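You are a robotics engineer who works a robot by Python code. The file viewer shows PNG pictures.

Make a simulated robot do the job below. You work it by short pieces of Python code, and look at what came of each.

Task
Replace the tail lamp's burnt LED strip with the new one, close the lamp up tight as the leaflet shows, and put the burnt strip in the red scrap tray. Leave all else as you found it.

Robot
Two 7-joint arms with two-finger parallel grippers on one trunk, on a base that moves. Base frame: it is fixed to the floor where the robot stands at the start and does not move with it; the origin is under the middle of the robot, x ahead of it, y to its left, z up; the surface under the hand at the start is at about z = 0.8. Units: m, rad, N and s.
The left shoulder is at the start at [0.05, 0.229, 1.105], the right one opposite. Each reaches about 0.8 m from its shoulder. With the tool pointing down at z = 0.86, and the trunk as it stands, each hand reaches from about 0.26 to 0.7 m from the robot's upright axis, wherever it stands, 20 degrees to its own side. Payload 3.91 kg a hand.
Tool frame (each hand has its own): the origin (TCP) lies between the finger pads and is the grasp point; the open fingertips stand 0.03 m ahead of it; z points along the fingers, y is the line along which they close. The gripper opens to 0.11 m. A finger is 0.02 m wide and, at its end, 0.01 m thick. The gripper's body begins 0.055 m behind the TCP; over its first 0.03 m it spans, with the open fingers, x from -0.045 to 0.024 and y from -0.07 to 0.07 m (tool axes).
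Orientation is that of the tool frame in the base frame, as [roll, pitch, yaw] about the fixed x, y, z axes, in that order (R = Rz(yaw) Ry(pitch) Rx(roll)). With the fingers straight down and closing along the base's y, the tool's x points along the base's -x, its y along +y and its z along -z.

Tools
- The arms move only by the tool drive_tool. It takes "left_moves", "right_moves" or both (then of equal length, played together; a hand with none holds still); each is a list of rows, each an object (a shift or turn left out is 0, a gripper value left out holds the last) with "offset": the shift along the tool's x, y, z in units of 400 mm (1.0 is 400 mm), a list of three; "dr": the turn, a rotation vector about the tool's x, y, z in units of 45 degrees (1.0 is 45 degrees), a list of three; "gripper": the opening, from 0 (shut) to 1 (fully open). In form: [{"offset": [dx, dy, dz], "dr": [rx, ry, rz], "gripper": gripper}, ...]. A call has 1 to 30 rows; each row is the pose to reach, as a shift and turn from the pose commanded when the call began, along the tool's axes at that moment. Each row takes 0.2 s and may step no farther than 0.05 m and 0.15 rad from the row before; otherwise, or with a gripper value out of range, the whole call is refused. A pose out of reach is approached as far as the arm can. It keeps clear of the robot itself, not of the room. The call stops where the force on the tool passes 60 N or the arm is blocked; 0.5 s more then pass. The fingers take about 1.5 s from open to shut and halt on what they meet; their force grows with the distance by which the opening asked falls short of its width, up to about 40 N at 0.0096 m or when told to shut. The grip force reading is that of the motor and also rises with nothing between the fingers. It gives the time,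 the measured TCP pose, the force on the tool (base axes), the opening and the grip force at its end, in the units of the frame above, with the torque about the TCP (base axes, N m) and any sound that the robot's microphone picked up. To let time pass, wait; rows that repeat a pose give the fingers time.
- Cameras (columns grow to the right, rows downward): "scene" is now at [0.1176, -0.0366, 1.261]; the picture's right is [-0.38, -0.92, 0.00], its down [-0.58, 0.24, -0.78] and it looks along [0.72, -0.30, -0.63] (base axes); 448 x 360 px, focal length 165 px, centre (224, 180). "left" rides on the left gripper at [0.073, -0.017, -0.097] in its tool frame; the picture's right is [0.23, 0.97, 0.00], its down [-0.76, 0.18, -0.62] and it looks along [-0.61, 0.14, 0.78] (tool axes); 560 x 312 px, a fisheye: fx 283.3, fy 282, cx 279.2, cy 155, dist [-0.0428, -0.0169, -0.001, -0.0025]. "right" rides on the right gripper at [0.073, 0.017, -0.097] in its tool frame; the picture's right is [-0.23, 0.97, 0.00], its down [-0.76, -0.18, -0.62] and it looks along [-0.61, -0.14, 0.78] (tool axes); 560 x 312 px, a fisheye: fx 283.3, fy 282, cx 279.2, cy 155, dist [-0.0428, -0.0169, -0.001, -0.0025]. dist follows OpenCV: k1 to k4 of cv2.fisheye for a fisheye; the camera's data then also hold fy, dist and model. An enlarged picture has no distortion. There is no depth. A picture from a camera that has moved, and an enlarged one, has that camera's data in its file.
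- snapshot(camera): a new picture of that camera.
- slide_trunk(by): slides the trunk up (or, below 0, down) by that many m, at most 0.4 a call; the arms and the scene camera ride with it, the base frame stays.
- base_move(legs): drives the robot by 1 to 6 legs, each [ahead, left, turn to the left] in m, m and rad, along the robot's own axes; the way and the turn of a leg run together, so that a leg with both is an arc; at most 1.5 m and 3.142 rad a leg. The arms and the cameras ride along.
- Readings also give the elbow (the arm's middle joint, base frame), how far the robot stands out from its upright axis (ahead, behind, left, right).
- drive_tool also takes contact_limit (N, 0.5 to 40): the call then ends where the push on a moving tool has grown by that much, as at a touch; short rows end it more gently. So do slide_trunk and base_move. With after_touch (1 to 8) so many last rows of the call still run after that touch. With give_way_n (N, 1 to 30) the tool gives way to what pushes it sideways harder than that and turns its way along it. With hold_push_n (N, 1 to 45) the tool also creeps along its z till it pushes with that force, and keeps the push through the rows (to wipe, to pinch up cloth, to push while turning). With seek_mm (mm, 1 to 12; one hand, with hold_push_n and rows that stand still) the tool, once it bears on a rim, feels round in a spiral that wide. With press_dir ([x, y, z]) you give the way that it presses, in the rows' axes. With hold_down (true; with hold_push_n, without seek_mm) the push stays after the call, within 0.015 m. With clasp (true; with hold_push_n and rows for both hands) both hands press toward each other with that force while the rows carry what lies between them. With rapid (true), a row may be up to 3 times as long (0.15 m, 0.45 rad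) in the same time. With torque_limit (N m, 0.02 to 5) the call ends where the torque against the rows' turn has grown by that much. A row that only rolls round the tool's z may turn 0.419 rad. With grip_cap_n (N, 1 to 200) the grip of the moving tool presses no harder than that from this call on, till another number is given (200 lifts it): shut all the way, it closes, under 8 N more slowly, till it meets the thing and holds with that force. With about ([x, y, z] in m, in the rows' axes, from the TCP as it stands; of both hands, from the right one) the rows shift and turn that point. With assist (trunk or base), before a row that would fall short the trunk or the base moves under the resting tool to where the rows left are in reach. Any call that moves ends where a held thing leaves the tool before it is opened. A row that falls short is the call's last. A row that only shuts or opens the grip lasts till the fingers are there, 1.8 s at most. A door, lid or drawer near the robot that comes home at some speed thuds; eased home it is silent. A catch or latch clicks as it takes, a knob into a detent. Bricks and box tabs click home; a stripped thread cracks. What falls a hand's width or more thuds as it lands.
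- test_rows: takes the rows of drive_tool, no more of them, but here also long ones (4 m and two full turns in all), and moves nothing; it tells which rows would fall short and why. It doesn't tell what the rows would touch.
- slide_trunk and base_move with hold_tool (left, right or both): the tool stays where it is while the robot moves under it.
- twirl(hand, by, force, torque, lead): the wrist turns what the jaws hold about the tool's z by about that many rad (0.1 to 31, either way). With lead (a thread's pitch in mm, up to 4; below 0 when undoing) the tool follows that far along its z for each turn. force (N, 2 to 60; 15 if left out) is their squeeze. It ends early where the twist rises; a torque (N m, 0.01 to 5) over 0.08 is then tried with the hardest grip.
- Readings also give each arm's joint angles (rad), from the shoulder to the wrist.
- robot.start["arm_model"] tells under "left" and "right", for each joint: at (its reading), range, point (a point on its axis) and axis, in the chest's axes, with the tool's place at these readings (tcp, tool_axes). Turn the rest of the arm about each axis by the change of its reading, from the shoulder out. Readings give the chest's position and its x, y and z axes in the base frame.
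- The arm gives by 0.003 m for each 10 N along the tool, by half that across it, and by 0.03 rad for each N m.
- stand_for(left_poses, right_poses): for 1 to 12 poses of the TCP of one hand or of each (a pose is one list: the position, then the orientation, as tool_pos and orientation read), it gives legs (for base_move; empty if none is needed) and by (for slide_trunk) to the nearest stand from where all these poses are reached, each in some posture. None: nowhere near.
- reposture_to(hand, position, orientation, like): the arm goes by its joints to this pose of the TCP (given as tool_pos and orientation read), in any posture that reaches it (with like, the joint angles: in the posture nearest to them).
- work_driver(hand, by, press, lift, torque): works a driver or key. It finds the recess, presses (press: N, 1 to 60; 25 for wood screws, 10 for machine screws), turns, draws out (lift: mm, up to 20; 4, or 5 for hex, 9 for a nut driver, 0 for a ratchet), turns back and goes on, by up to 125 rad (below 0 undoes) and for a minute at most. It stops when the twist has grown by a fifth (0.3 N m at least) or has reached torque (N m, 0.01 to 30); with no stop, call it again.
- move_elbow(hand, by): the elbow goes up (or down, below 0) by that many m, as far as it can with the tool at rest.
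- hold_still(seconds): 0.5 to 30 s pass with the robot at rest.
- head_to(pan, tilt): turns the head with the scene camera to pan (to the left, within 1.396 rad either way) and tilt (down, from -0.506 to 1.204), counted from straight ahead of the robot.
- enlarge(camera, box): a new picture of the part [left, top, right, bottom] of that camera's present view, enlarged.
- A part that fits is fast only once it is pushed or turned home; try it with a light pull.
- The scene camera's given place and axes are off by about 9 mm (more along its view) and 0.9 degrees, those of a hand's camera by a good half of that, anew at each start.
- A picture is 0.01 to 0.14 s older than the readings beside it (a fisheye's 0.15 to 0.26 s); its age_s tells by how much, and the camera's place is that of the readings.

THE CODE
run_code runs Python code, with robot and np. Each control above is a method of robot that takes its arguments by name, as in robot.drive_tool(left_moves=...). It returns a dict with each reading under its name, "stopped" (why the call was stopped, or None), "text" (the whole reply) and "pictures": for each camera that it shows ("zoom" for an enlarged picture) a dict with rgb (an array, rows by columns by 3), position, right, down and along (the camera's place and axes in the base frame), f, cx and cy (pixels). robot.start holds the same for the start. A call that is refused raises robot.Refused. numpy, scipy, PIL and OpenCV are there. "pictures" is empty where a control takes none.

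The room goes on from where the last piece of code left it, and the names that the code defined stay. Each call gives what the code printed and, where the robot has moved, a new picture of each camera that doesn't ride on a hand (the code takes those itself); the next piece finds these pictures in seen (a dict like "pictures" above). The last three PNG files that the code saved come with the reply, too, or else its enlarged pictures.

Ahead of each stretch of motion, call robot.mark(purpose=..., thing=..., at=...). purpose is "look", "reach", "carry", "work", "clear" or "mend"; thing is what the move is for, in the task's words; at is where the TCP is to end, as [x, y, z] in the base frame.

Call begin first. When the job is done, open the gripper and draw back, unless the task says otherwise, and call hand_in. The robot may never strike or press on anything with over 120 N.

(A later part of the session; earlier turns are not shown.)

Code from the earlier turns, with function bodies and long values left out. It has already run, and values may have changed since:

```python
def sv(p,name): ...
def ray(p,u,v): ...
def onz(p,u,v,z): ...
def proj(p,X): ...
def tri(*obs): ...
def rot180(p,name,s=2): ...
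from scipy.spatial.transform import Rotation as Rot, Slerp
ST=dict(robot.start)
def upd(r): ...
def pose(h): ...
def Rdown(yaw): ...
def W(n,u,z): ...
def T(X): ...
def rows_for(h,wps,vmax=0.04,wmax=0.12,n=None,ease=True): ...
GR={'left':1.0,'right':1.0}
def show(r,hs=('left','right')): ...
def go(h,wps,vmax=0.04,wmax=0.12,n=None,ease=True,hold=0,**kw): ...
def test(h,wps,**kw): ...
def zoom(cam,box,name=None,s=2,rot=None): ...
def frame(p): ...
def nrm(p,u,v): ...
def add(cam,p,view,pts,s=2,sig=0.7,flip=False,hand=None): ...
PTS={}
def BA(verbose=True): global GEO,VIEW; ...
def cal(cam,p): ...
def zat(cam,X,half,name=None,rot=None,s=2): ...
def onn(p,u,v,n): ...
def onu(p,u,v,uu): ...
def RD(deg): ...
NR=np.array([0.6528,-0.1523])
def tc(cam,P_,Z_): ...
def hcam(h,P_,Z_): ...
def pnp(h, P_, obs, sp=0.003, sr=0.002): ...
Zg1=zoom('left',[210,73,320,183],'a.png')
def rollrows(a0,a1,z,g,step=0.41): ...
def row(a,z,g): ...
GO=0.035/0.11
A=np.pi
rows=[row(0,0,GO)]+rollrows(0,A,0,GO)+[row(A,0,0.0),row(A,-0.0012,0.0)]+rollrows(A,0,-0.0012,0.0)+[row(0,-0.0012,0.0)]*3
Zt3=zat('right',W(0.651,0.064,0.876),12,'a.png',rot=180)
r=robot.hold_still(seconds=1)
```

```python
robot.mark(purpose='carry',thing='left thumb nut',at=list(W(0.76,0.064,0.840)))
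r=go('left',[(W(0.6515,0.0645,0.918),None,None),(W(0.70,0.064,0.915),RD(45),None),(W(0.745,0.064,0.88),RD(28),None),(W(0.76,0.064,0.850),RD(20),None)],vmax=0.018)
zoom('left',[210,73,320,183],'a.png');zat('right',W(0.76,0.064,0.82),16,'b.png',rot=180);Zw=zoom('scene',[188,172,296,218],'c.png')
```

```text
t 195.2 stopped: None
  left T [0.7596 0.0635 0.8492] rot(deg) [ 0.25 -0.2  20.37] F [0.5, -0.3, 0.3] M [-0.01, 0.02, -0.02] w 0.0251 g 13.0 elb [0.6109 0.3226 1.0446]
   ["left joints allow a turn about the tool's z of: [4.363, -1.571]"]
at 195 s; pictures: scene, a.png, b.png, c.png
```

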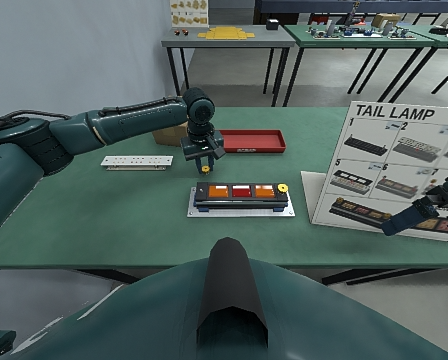

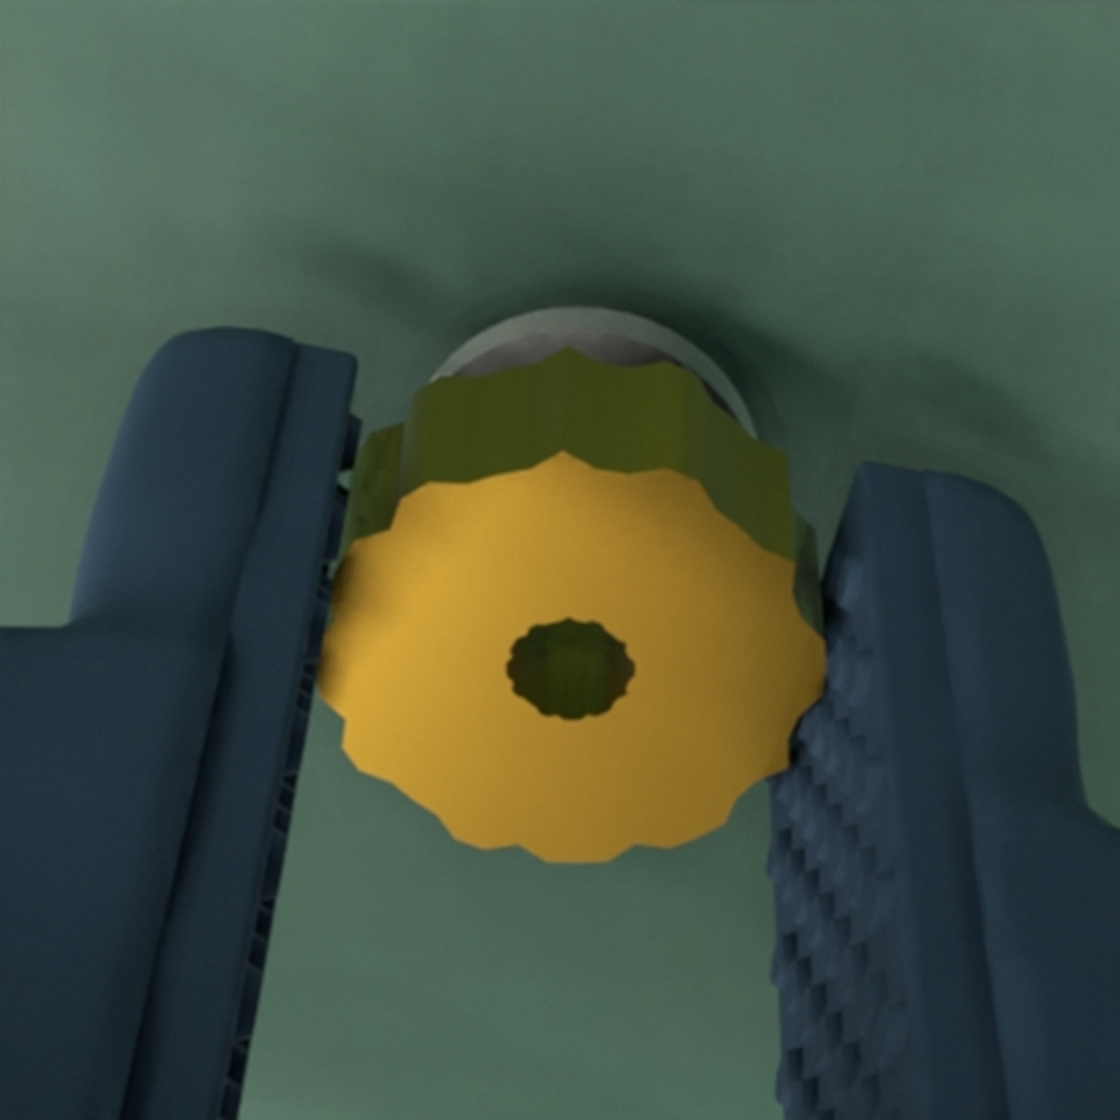

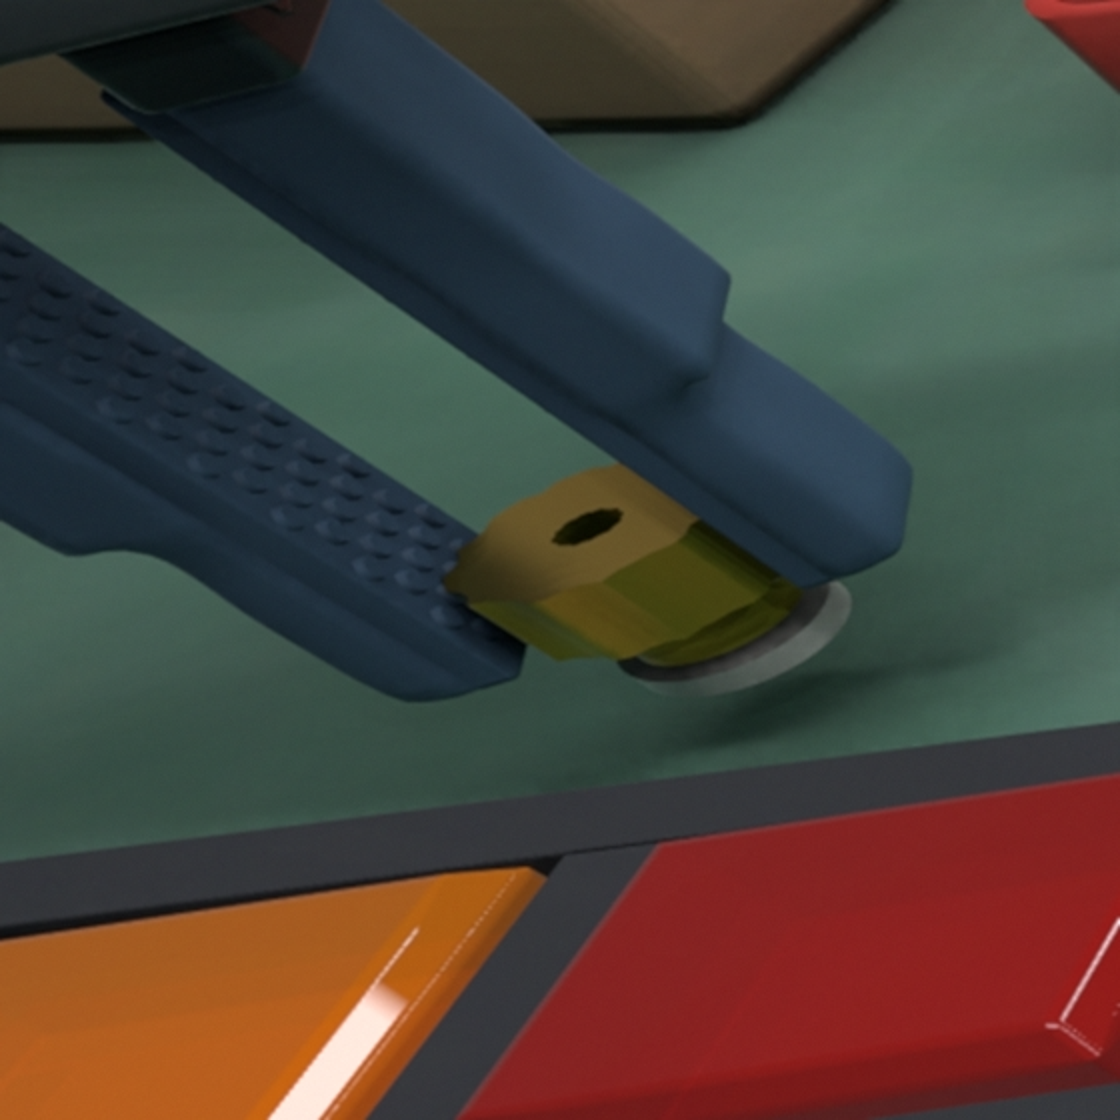

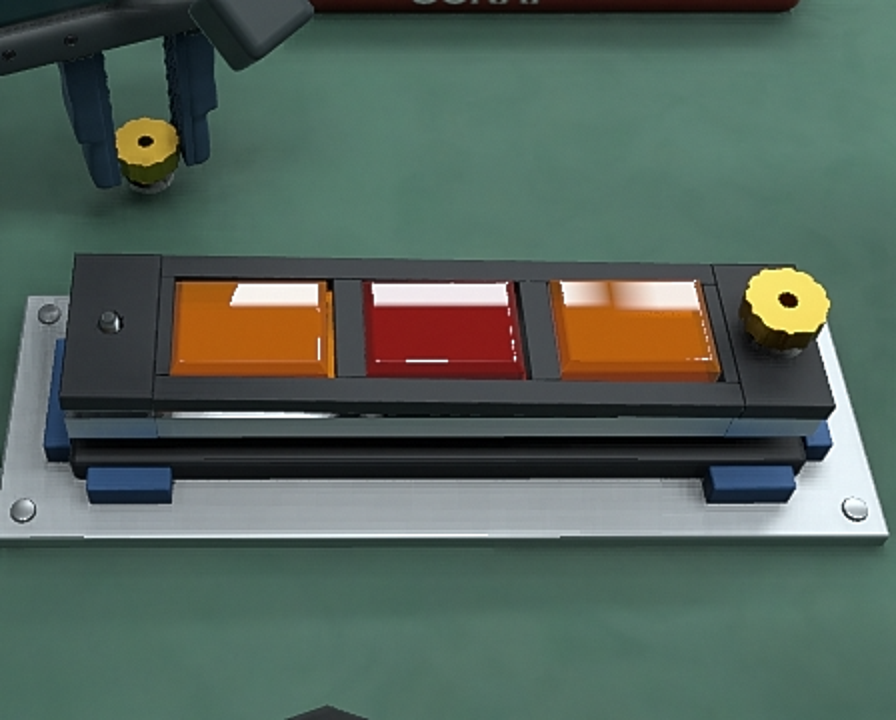

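```python
def down(h,ds,lim,**kw):
    r=upd(robot.drive_tool(**{h+'_moves':[{'offset':[0,0,d/0.4]} for d in ds]},contact_limit=lim,**kw));show(r,(h,));return r
r=down('left',[0.003,0.006,0.008,0.009,0.010,0.011,0.012,0.013,0.014],2.5)
PD1=pose('left')
Zd1=zat('scene',W(0.652,0.064,0.862),14,'c.png')
```

```text
t 197.3 stopped: stopped in row 8 (left hand): the force on the tool changed by as much as was asked; the commanded pose now lies on the row's line, as far along as the tool got
  left T [0.7598 0.0634 0.8388] rot(deg) [ 0.24 -0.31 20.37] F [0.0, 0.3, 0.6] M [0.02, -0.04, 0.02] w 0.0249 g 12.8 elb [0.612  0.3243 1.0377]
   ["left joints allow a turn about the tool's z of: [4.363, -1.571]", "stopped in row 8 (left hand): the force on the tool changed by as much as was asked; the commanded pose now lies on the row's line, as far along as the tool got"]
at 197 s; pictures: scene, c.png
```

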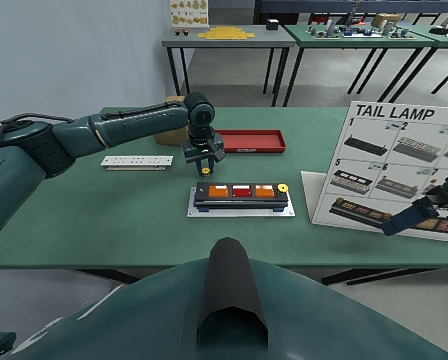

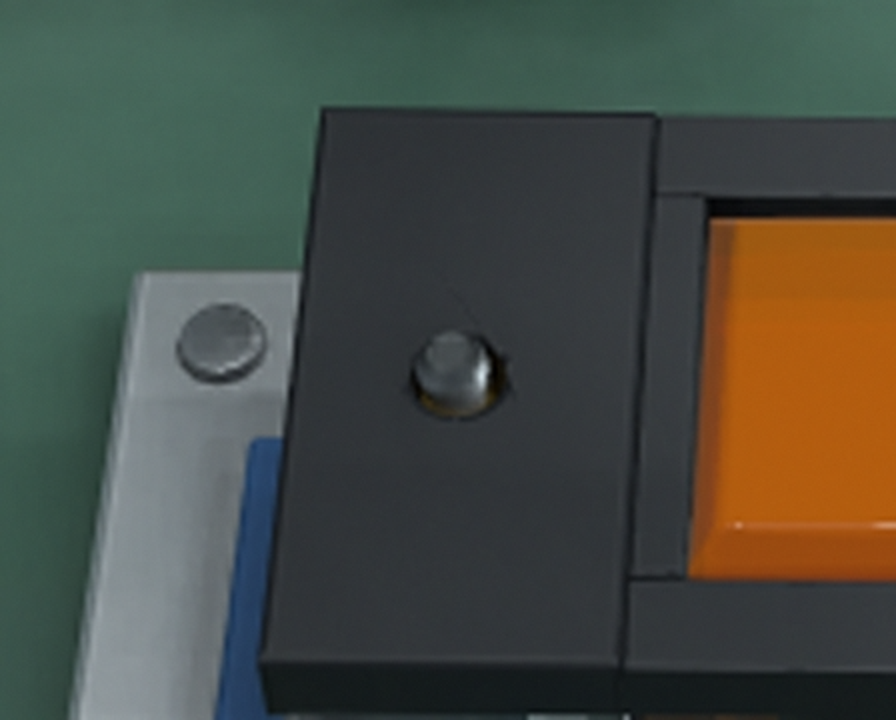

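```python
robot.mark(purpose='clear',thing='left thumb nut',at=list(W(0.76,0.064,0.89)))
r=upd(robot.drive_tool(left_moves=[row(0,0,GO)]));GR['left']=GO
wps=[(W(0.76,0.064,0.885),RD(10),None),(W(0.73,0.01,0.925),RD(-45),None),(W(*NR,0.925),RD(-150),None)]
test('left',wps,wmax=0.14)
robot.mark(purpose='reach',thing='right thumb nut',at=list(W(*NR,0.896)))
r=go('left',wps,wmax=0.125);print(ST['left_joint angles'])
PL7=pose('left');Zq5=zoom('left',[130,0,430,200],'a.png');Zs5=zoom('scene',[188,150,310,230],'c.png')
```

```text
every row is in reach
t 203.9 stopped: None
  left T [ 0.651  -0.1512  0.926 ] rot(deg) [  -0.15    0.28 -150.32] F [0.9, -0.1, 0.1] M [0.0, -0.01, 0.03] w 0.0347 g 0.0 elb [0.6217 0.147  1.0892]
   ["left joints allow a turn about the tool's z of: [1.92, -4.189]"]
[1.517, -0.209, -1.475, 1.335, 1.497, -1.665, -1.084]
at 204 s; pictures: scene, a.png, c.png
```

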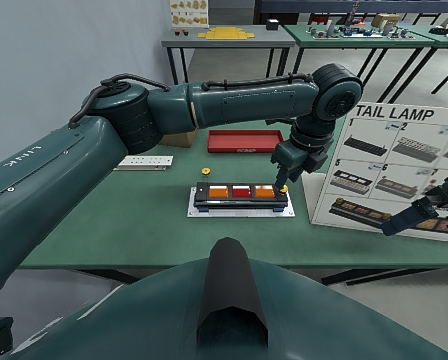

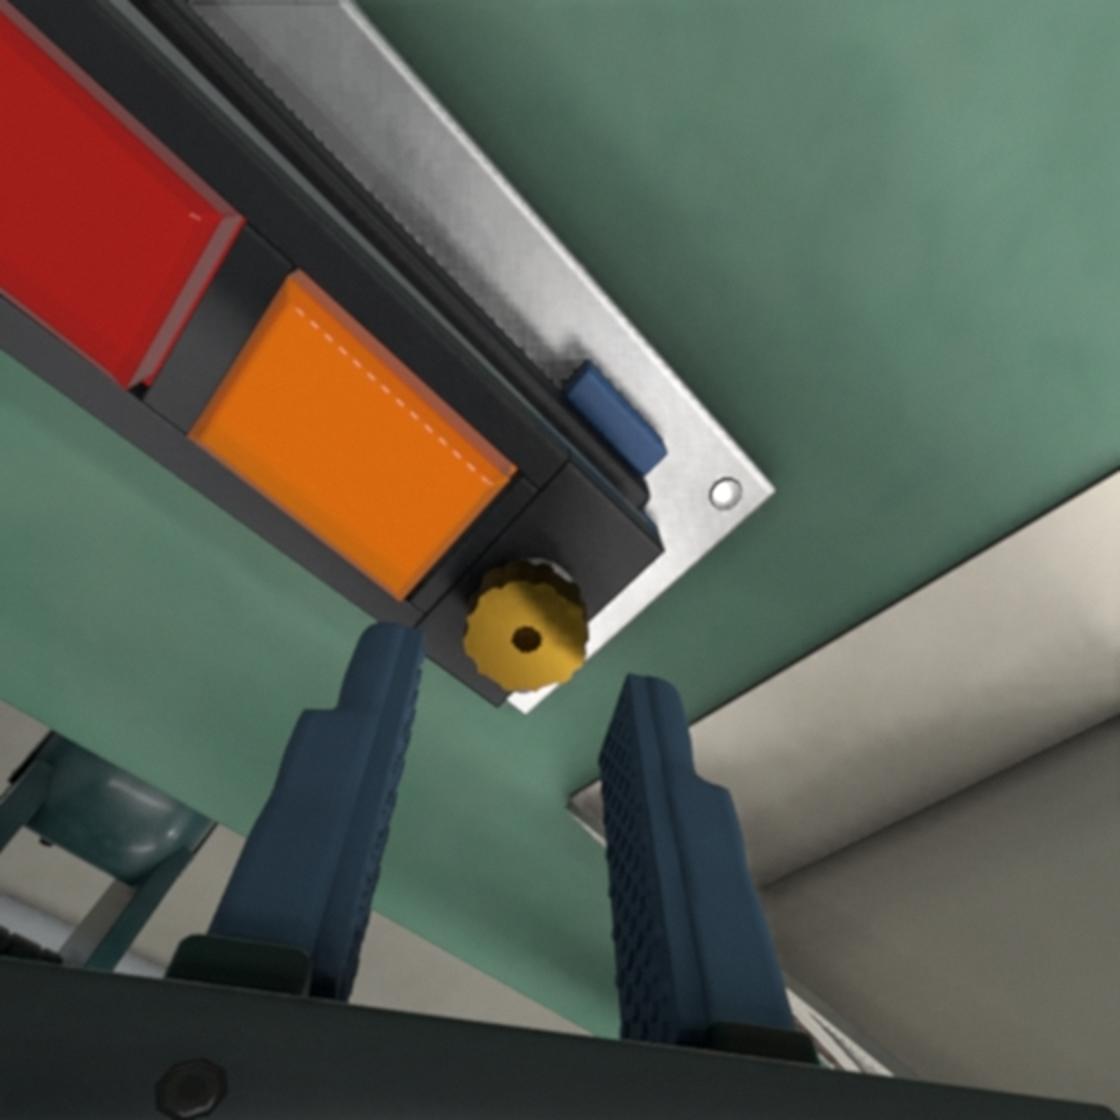

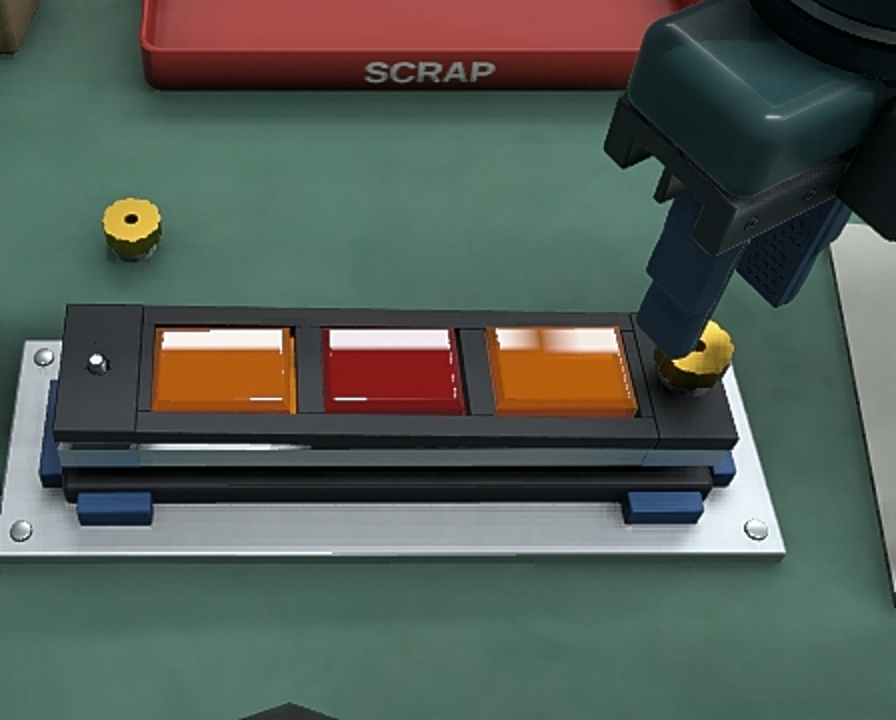

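```python
PTS['pBR']=PTS['pFR']+PTS['pBL']-PTS['pFL'];PTS['rBR']=PTS['rFR']+PTS['rBL']-PTS['rFL']
a=pnp('left',PL7,[(Zq5,PTS[k_],u,v) for k_,(u,v) in dict(nutR=(526,638),pBR=(775,490),rBR=(725,493),pFR=(526,713)).items()],sp=0.001);print(T(a[0]))
X=onz(hcam('left',a,Zq5),526/2,638/2,0.8744);print(T(X),T(X-a[0]))
def rel(h,dW,R=None,g=None,**kw):
    p,q=pose(h);return go(h,[(p+np.array(dW),R,g)],**kw)
d=X-a[0];d[2]=0.8955-a[0][2]
r=rel('left',d,R=RD(-150),vmax=0.012,contact_limit=6)
PL8=pose('left');Zp8=zoom('left',[210,73,320,183],'a.png')
X=onz(hcam('left',PL8,Zp8),280,280,0.8744)
```

```text
pnp d(T) [ 0.0014 -0.0001  0.0005] rot [ 0.0007 -0.0014  0.0025] res [-0.2  1.6 -0.8 -1.8  0.3 -0.8  1.5  0.4]
[ 0.6525 -0.1513  0.9265]
[ 0.6532 -0.152   0.8744] [ 0.0007 -0.0007 -0.0521]
t 205.6 stopped: None
  left T [ 0.6526 -0.152   0.8961] rot(deg) [  -0.54   -0.28 -149.63] F [0.4, 0.2, -0.2] M [0.03, 0.03, -0.03] w 0.0347 g 0.0 elb [0.6238 0.1463 1.0765]
   ["left joints allow a turn about the tool's z of: [1.92, -4.189]"]
at 206 s; pictures: scene, a.png
```

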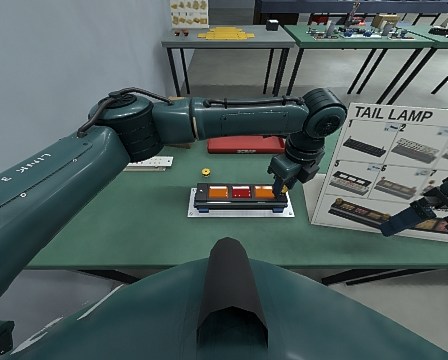

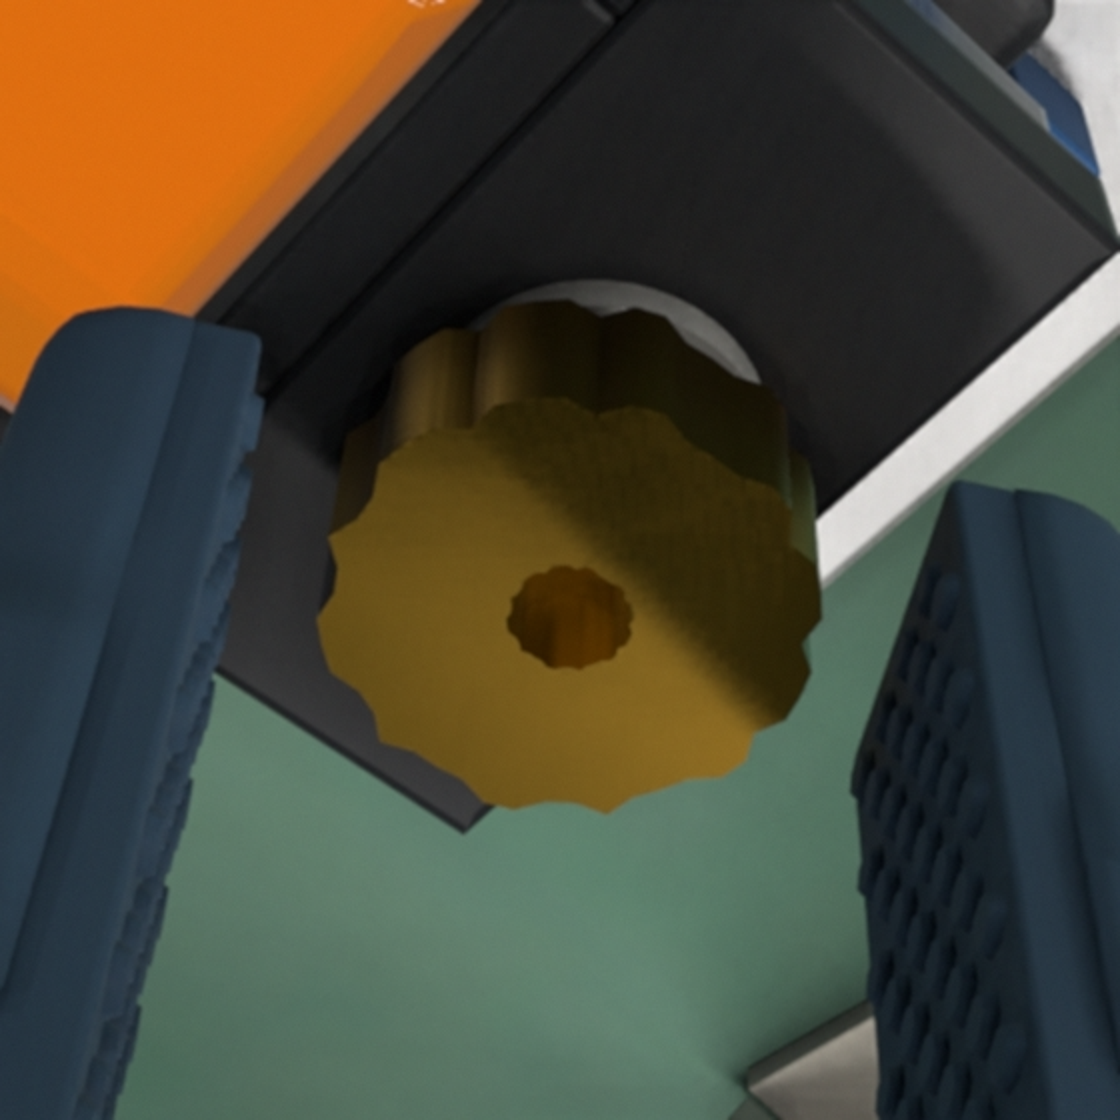

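```python
def intool(h,Z_,u,v,z):
    I=(np.zeros(3),Rot.identity());return onz(hcam(h,I,Z_),u/2,v/2,z)
for z_ in(0.020,0.021,0.022,0.023):print(z_,intool('left',Zp8,570,617,z_),intool('left',Zg1,568,667,z_))
Zq6=zoom('left',[130,0,430,200],'a.png');Zs6=zat('scene',W(*NR,0.87),25,'b.png')
```

```text
0.02 [ 0.0031 -0.0006  0.02  ] [ 0.     -0.0001  0.02  ]
0.021 [ 0.0024 -0.0005  0.021 ] [-0.0007  0.      0.021 ]
0.022 [ 0.0017 -0.0004  0.022 ] [-0.0014  0.0001  0.022 ]
0.023 [ 0.0011 -0.0003  0.023 ] [-0.0021  0.0002  0.023 ]
at 206 s; pictures: a.png, b.png
```

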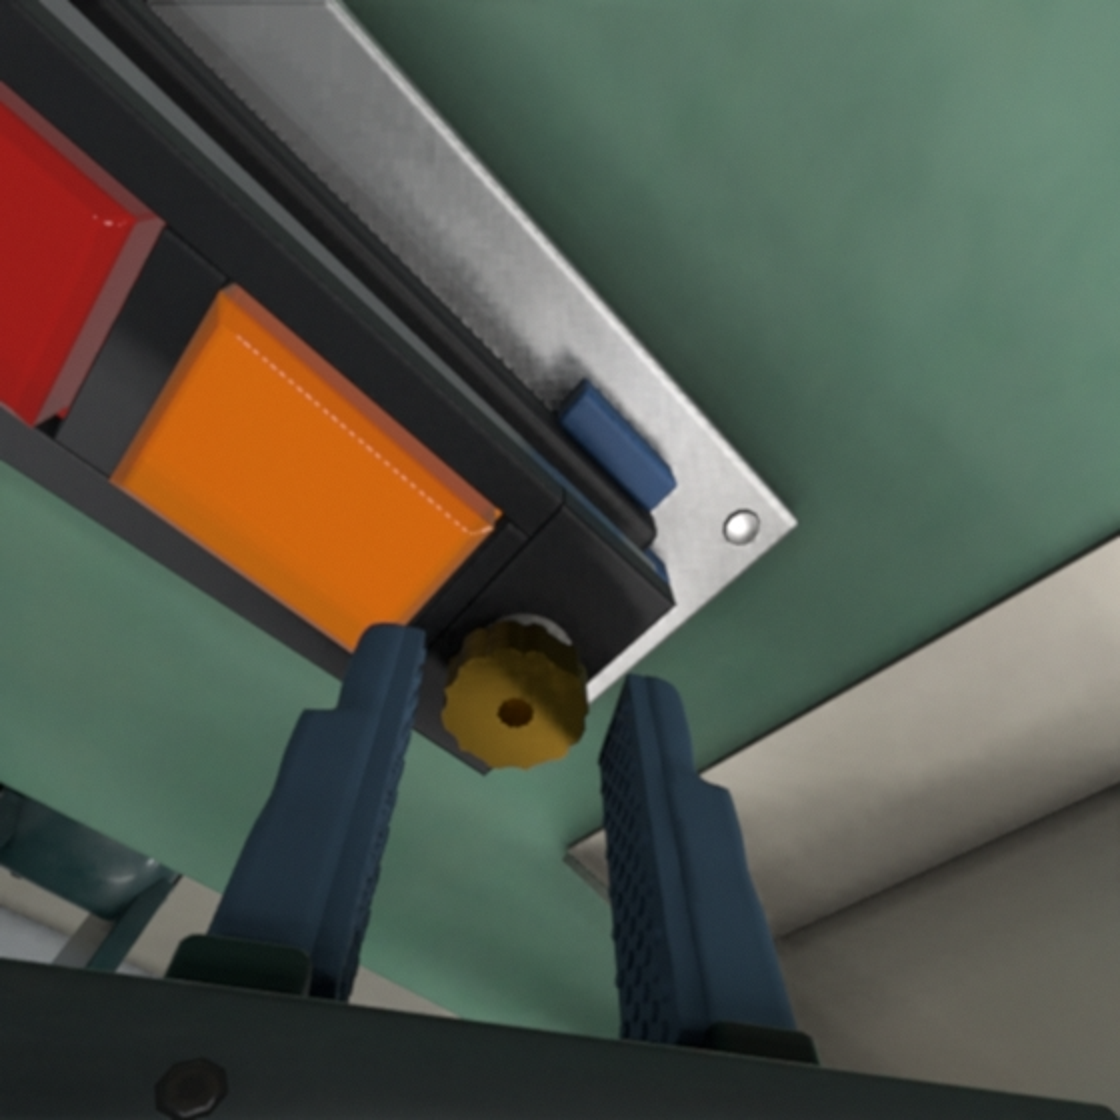

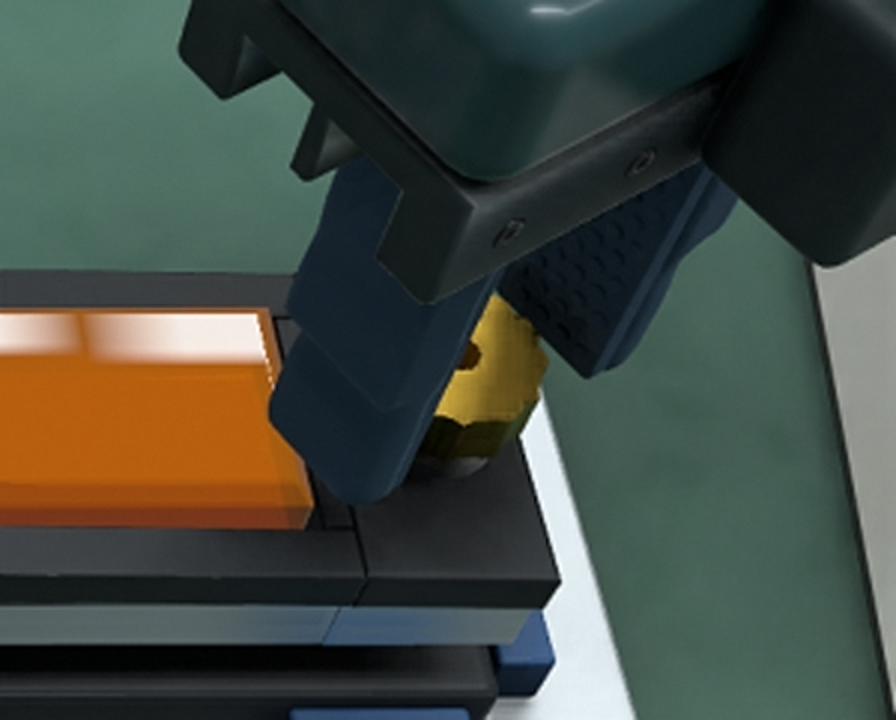

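```python
a=pnp('left',PL8,[(Zq6,PTS[k_],u,v) for k_,(u,v) in dict(pBR=(797,522),rBR=(740,526)).items()]+[(Zp8,W(0.6532,-0.152,0.8744),570,617)],sp=0.001);print(T(a[0]))
Zx=zoom('scene',[260,85,370,200],'a.png');Zy=zoom('right',[380,120,560,300],'b.png',rot=180)
```

```text
pnp d(T) [-0.0006 -0.0011  0.0003] rot [-0.0012  0.0004 -0.0008] res [-0.5  0.3  1.1  0.8 -0.2 -0.3]
[ 0.652  -0.1531  0.8964]
at 206 s; pictures: a.png, b.png
```

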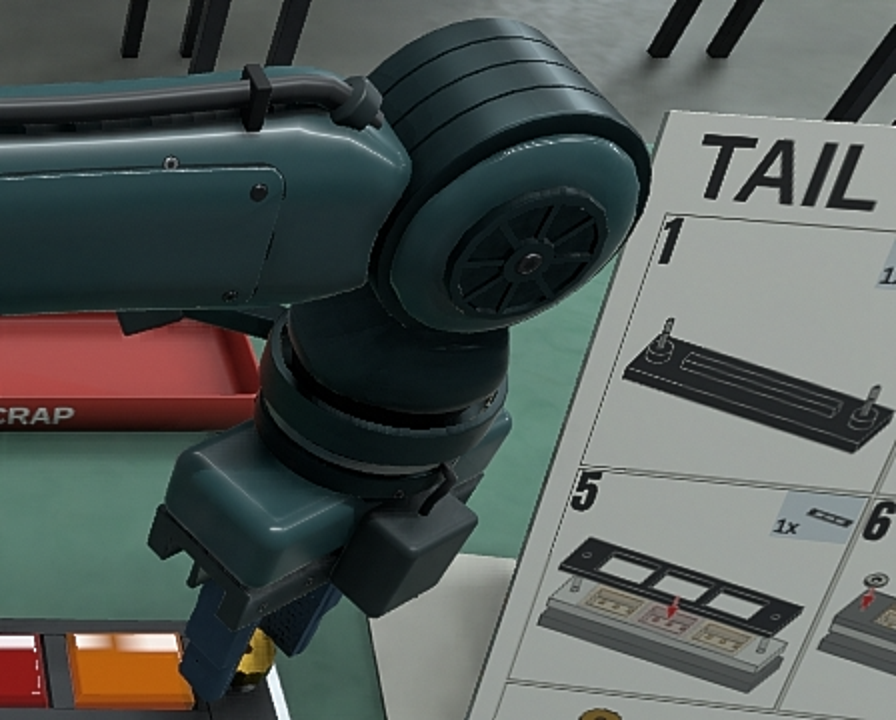

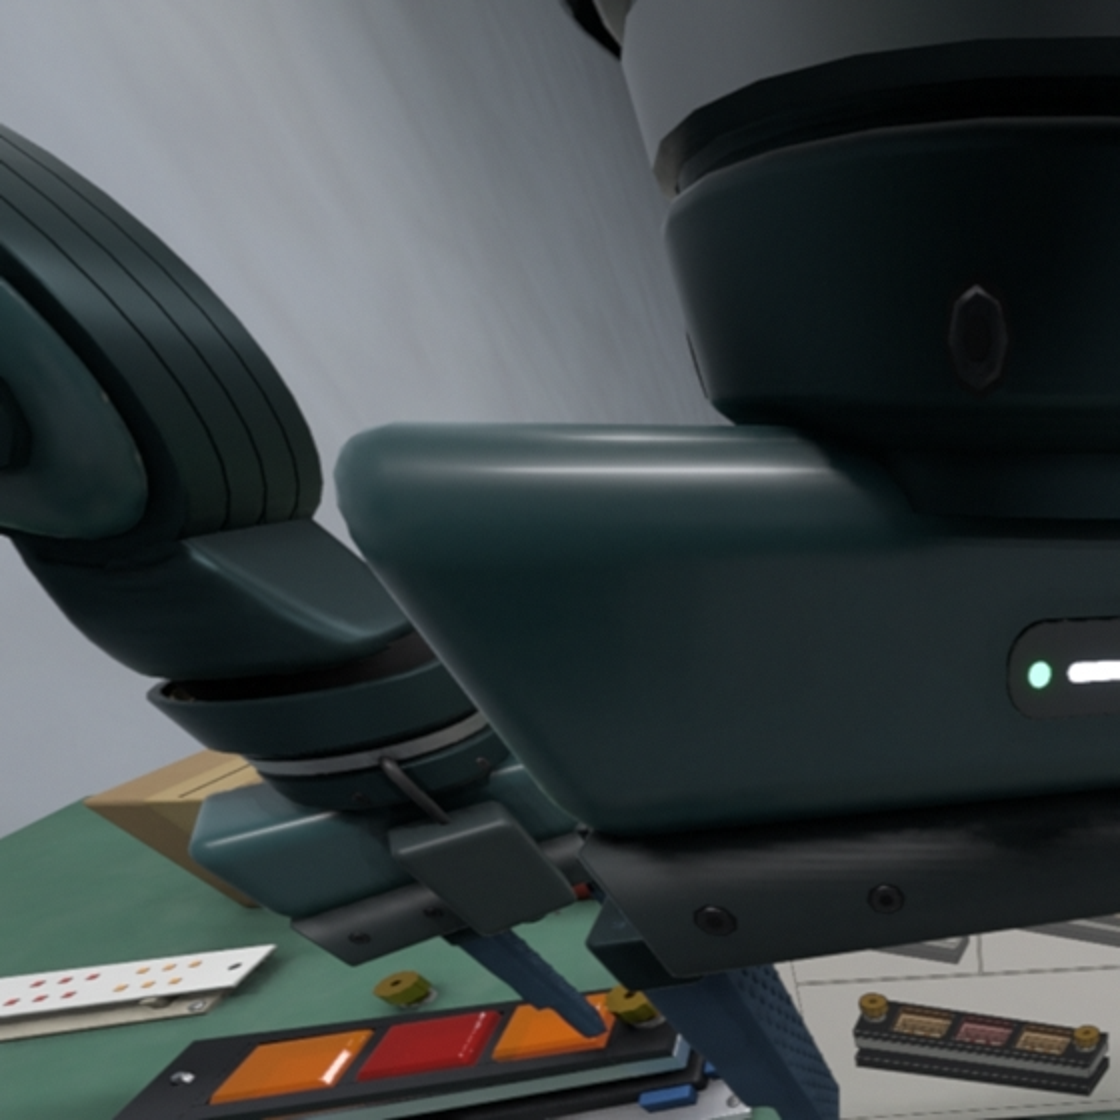

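```python
def trow(h,dW,a=0,g=None):
    o=pose(h)[1].inv().apply(dW)/0.4;rw={'offset':list(map(float,o)),'dr':[0,0,a/(np.pi/4)]}
    if g is not None: rw['gripper']=g
    return rw
robot.mark(purpose='work',thing='right thumb nut',at=list(W(*NR,0.897)))
r=upd(robot.drive_tool(left_moves=[trow('left',W(0.0011,0.0010,-0.0007))]))
A=np.radians(170)
rows=[row(0,0,0.0)]+rollrows(0,-A,0,0.0,step=0.3)+[row(-A,0,0.0)]*3
r=upd(robot.drive_tool(left_moves=rows,grip_cap_n=22));show(r,('left',));print(r.get('left_mean force'))
zoom('left',[210,73,320,183],'a.png')
def undo_stroke(first_drop,pull=0.0013):
    z0=first_drop
    rows=[row(0,0,GO)]+rollrows(0,A,z0,GO)[:0]+[row(0,z0,GO)]+rollrows(0,A,z0,GO)+[row(A,z0,0.0),row(A,z0-pull,0.0)]+rollrows(A,0,z0-pull,0.0)+[row(0,z0-pull,0.0)]*3
    r=upd(robot.drive_tool(left_moves=rows,grip_cap_n=15));show(r,('left',));print('mean',r.get('left_mean force'));return r
r=undo_stroke(-0.0004)
zoom('left',[210,73,320,183],'b.png');zoom('scene',[188,150,310,230],'c.png');
```

```text
t 209.7 stopped: None
  left T [ 0.6517 -0.1522  0.8955] rot(deg) [-0.08  0.18 20.09] F [-2.0, -3.9, -1.3] M [0.02, 0.03, -0.02] w 0.0251 g 18.6 elb [0.6213 0.1443 1.0513]
   ["left joints allow a turn about the tool's z of: [4.887, -1.222]"]
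[-3.02, -2.66, 0.35]
t 216.6 stopped: None
  left T [ 0.6513 -0.1533  0.8963] rot(deg) [-0.26  0.02 20.26] F [-1.3, -2.2, -3.1] M [-0.03, 0.02, 0.02] w 0.0236 g 12.2 elb [0.6211 0.1434 1.0506]
   ["left joints allow a turn about the tool's z of: [4.887, -1.222]"]
mean [-1.16, -3.16, -2.1]
at 217 s; pictures: scene, a.png, b.png, c.png
```

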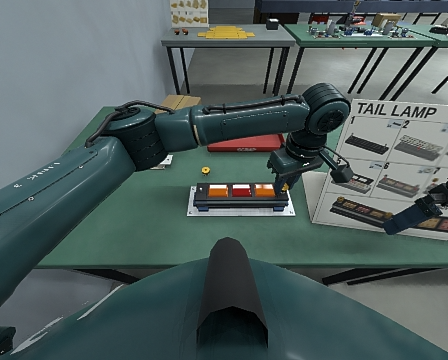

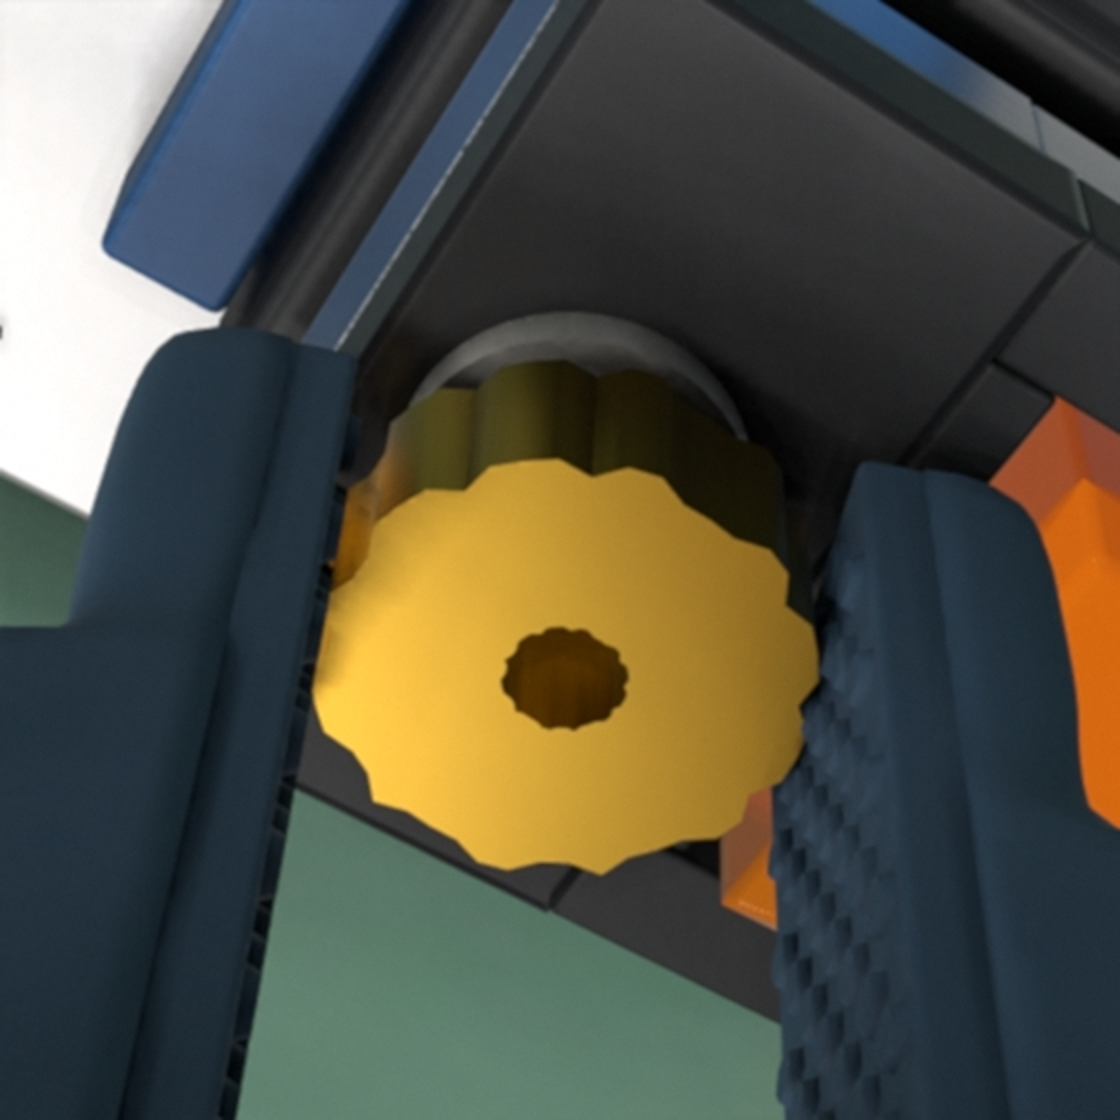

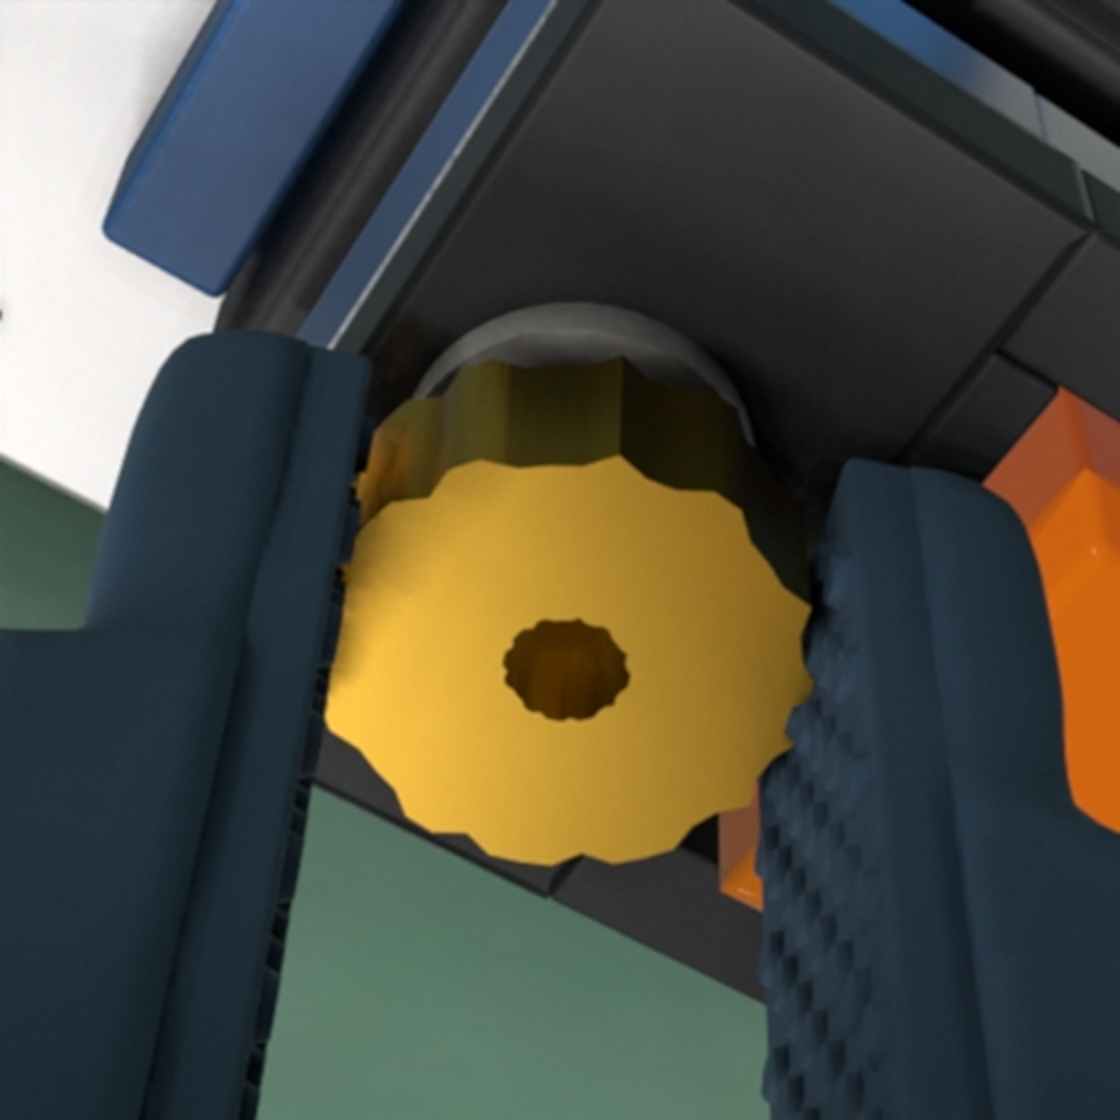

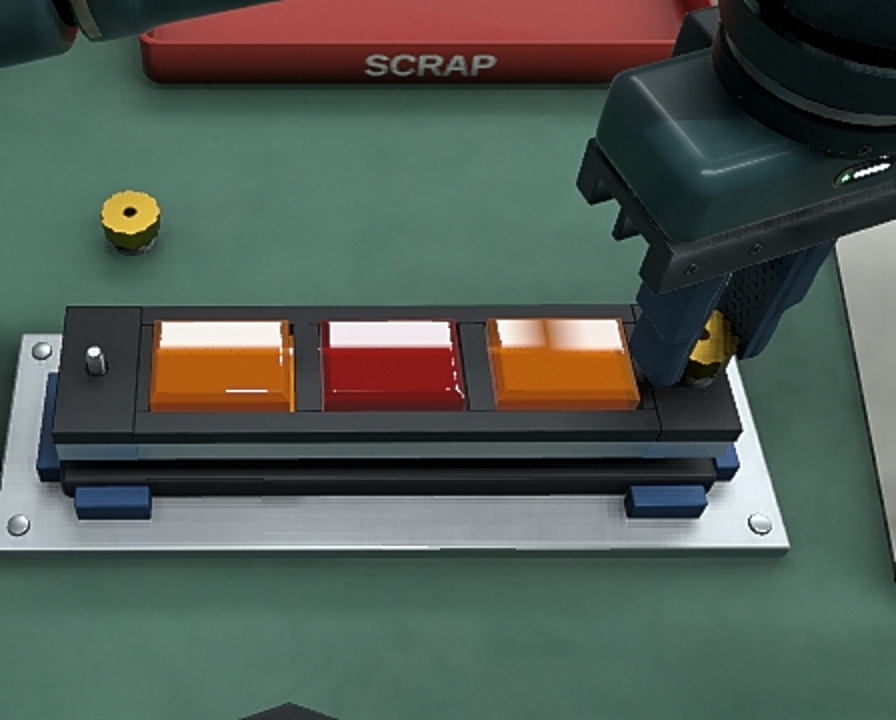

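```python
def undo_stroke(z0,pull=0.0016,dxy=(0,0)):
    rows=[row(0,0,GO),row(0,z0,GO)]+rollrows(0,A,z0,GO)+[row(A,z0,0.0),row(A,z0-pull,0.0)]+rollrows(A,0,z0-pull,0.0)+[row(0,z0-pull,0.0)]*3
    for rw in rows[1:]: rw['offset'][0]=dxy[0]/0.4;rw['offset'][1]=dxy[1]/0.4
    r=upd(robot.drive_tool(left_moves=rows,grip_cap_n=15));print(r['t'],r['stopped'],T(pose('left')[0]),'mean',r.get('left_mean force'),ST['left_width'],T(np.array(ST['left_elbow'])));return r
z0=0.0013-0.0005;nst=2
for i in range(8):
    F=np.array(r['left_mean force']);dxy=pose('left')[1].inv().apply([F[0],F[1],0])[:2]*0.00008
    r=undo_stroke(z0,dxy=dxy);z0=0.0016-0.0005;nst+=1
    if r['stopped'] or r['left_mean force'][2]>-1.2:break
print(nst)
zoom('left',[210,73,320,183],'b.png');zoom('scene',[188,150,310,230],'c.png');
```

```text
222.8 None [ 0.6528 -0.1523  0.8966] mean [-0.46, -0.03, -0.76] 0.0243 [0.6198 0.1445 1.0501]
3
at 223 s; pictures: scene, b.png, c.png
```

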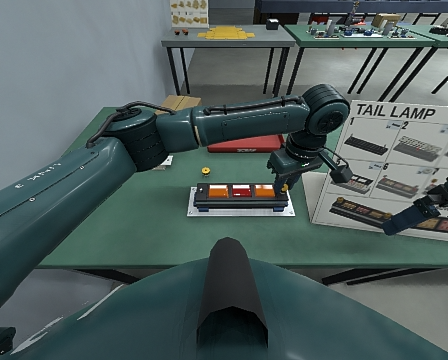

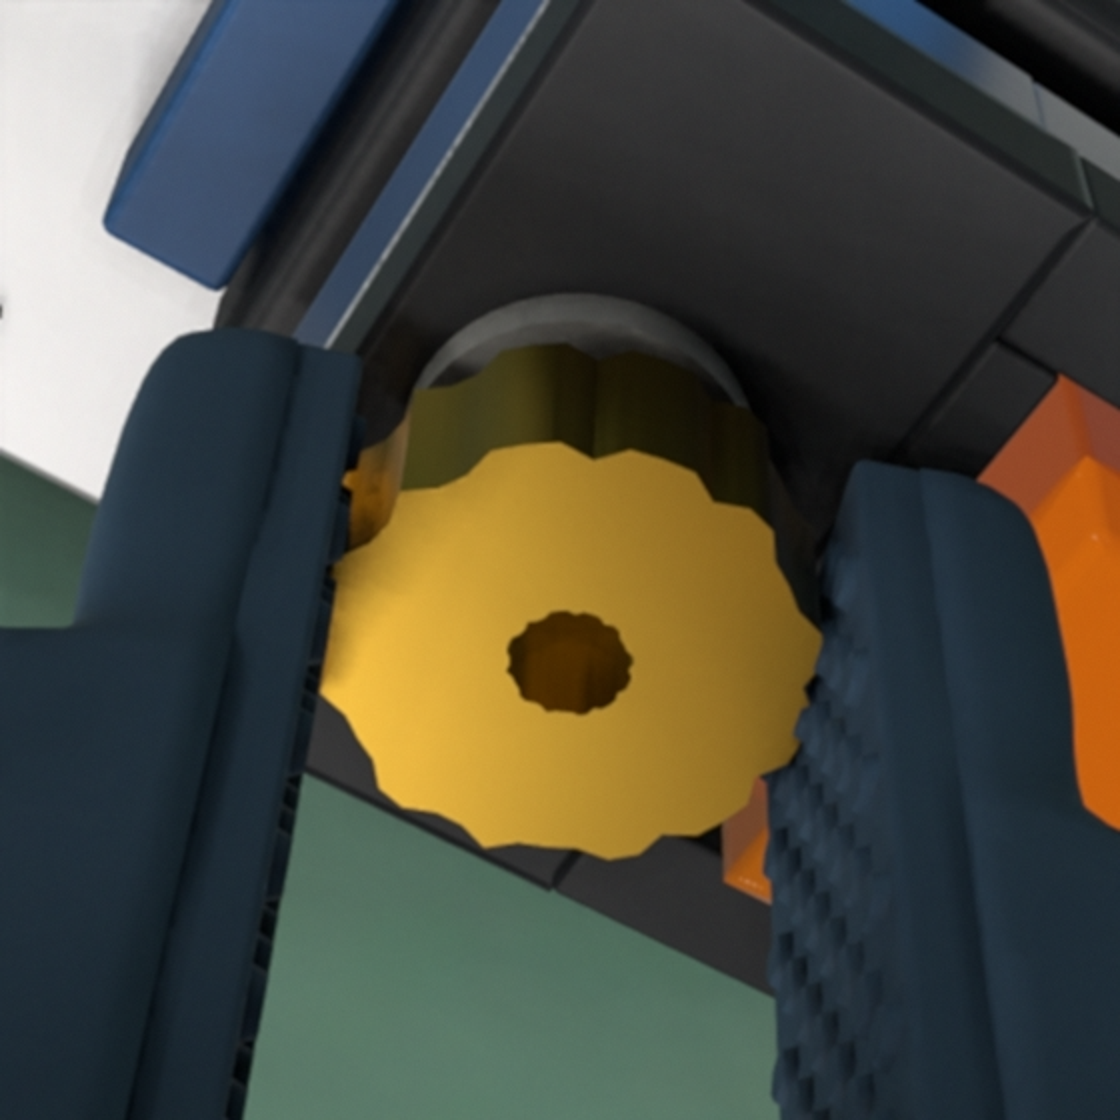

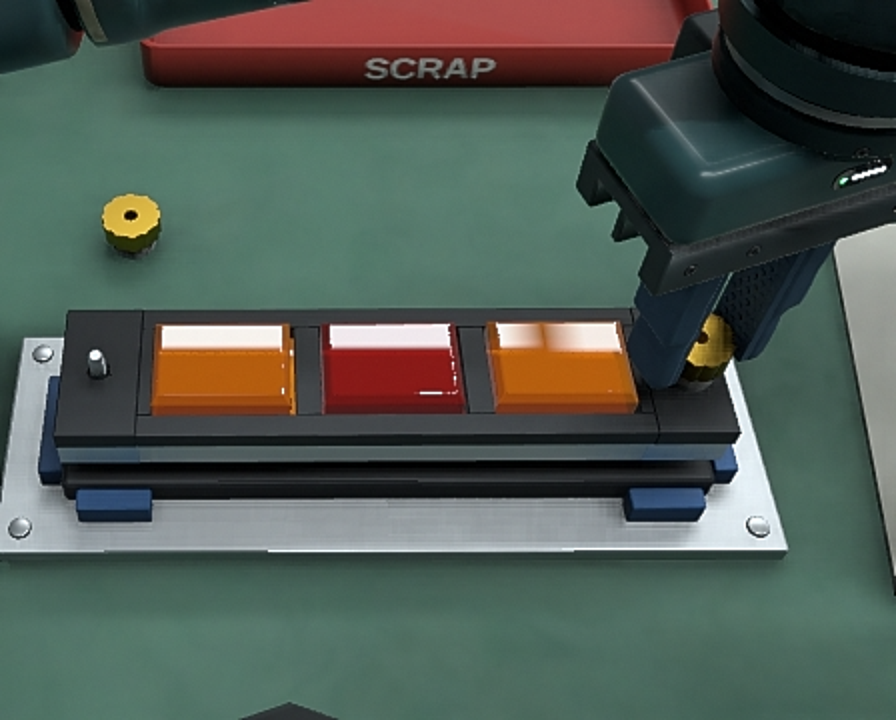

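```python
r=down('left',[-0.001,-0.002,-0.003,-0.005,-0.008,-0.011,-0.014],3.5)
zoom('left',[210,73,320,183],'b.png');zat('right',W(*NR,0.868),22,'c.png',rot=180);
```

```text
t 224.0 stopped: stopped in row 4 (left hand): the force on the tool changed by as much as was asked; the commanded pose now lies on the row's line, as far along as the tool got
  left T [ 0.6528 -0.1523  0.8967] rot(deg) [ 0.1   0.05 20.14] F [0.1, 0.1, -0.1] M [-0.08, 0.0, 0.02] w 0.0242 g 12.1 elb [0.6198 0.1445 1.0501]
   ["left joints allow a turn about the tool's z of: [4.887, -1.222]", "stopped in row 4 (left hand): the force on the tool changed by as much as was asked; the commanded pose now lies on the row's line, as far along as the tool got"]
at 224 s; pictures: scene, b.png, c.png
```

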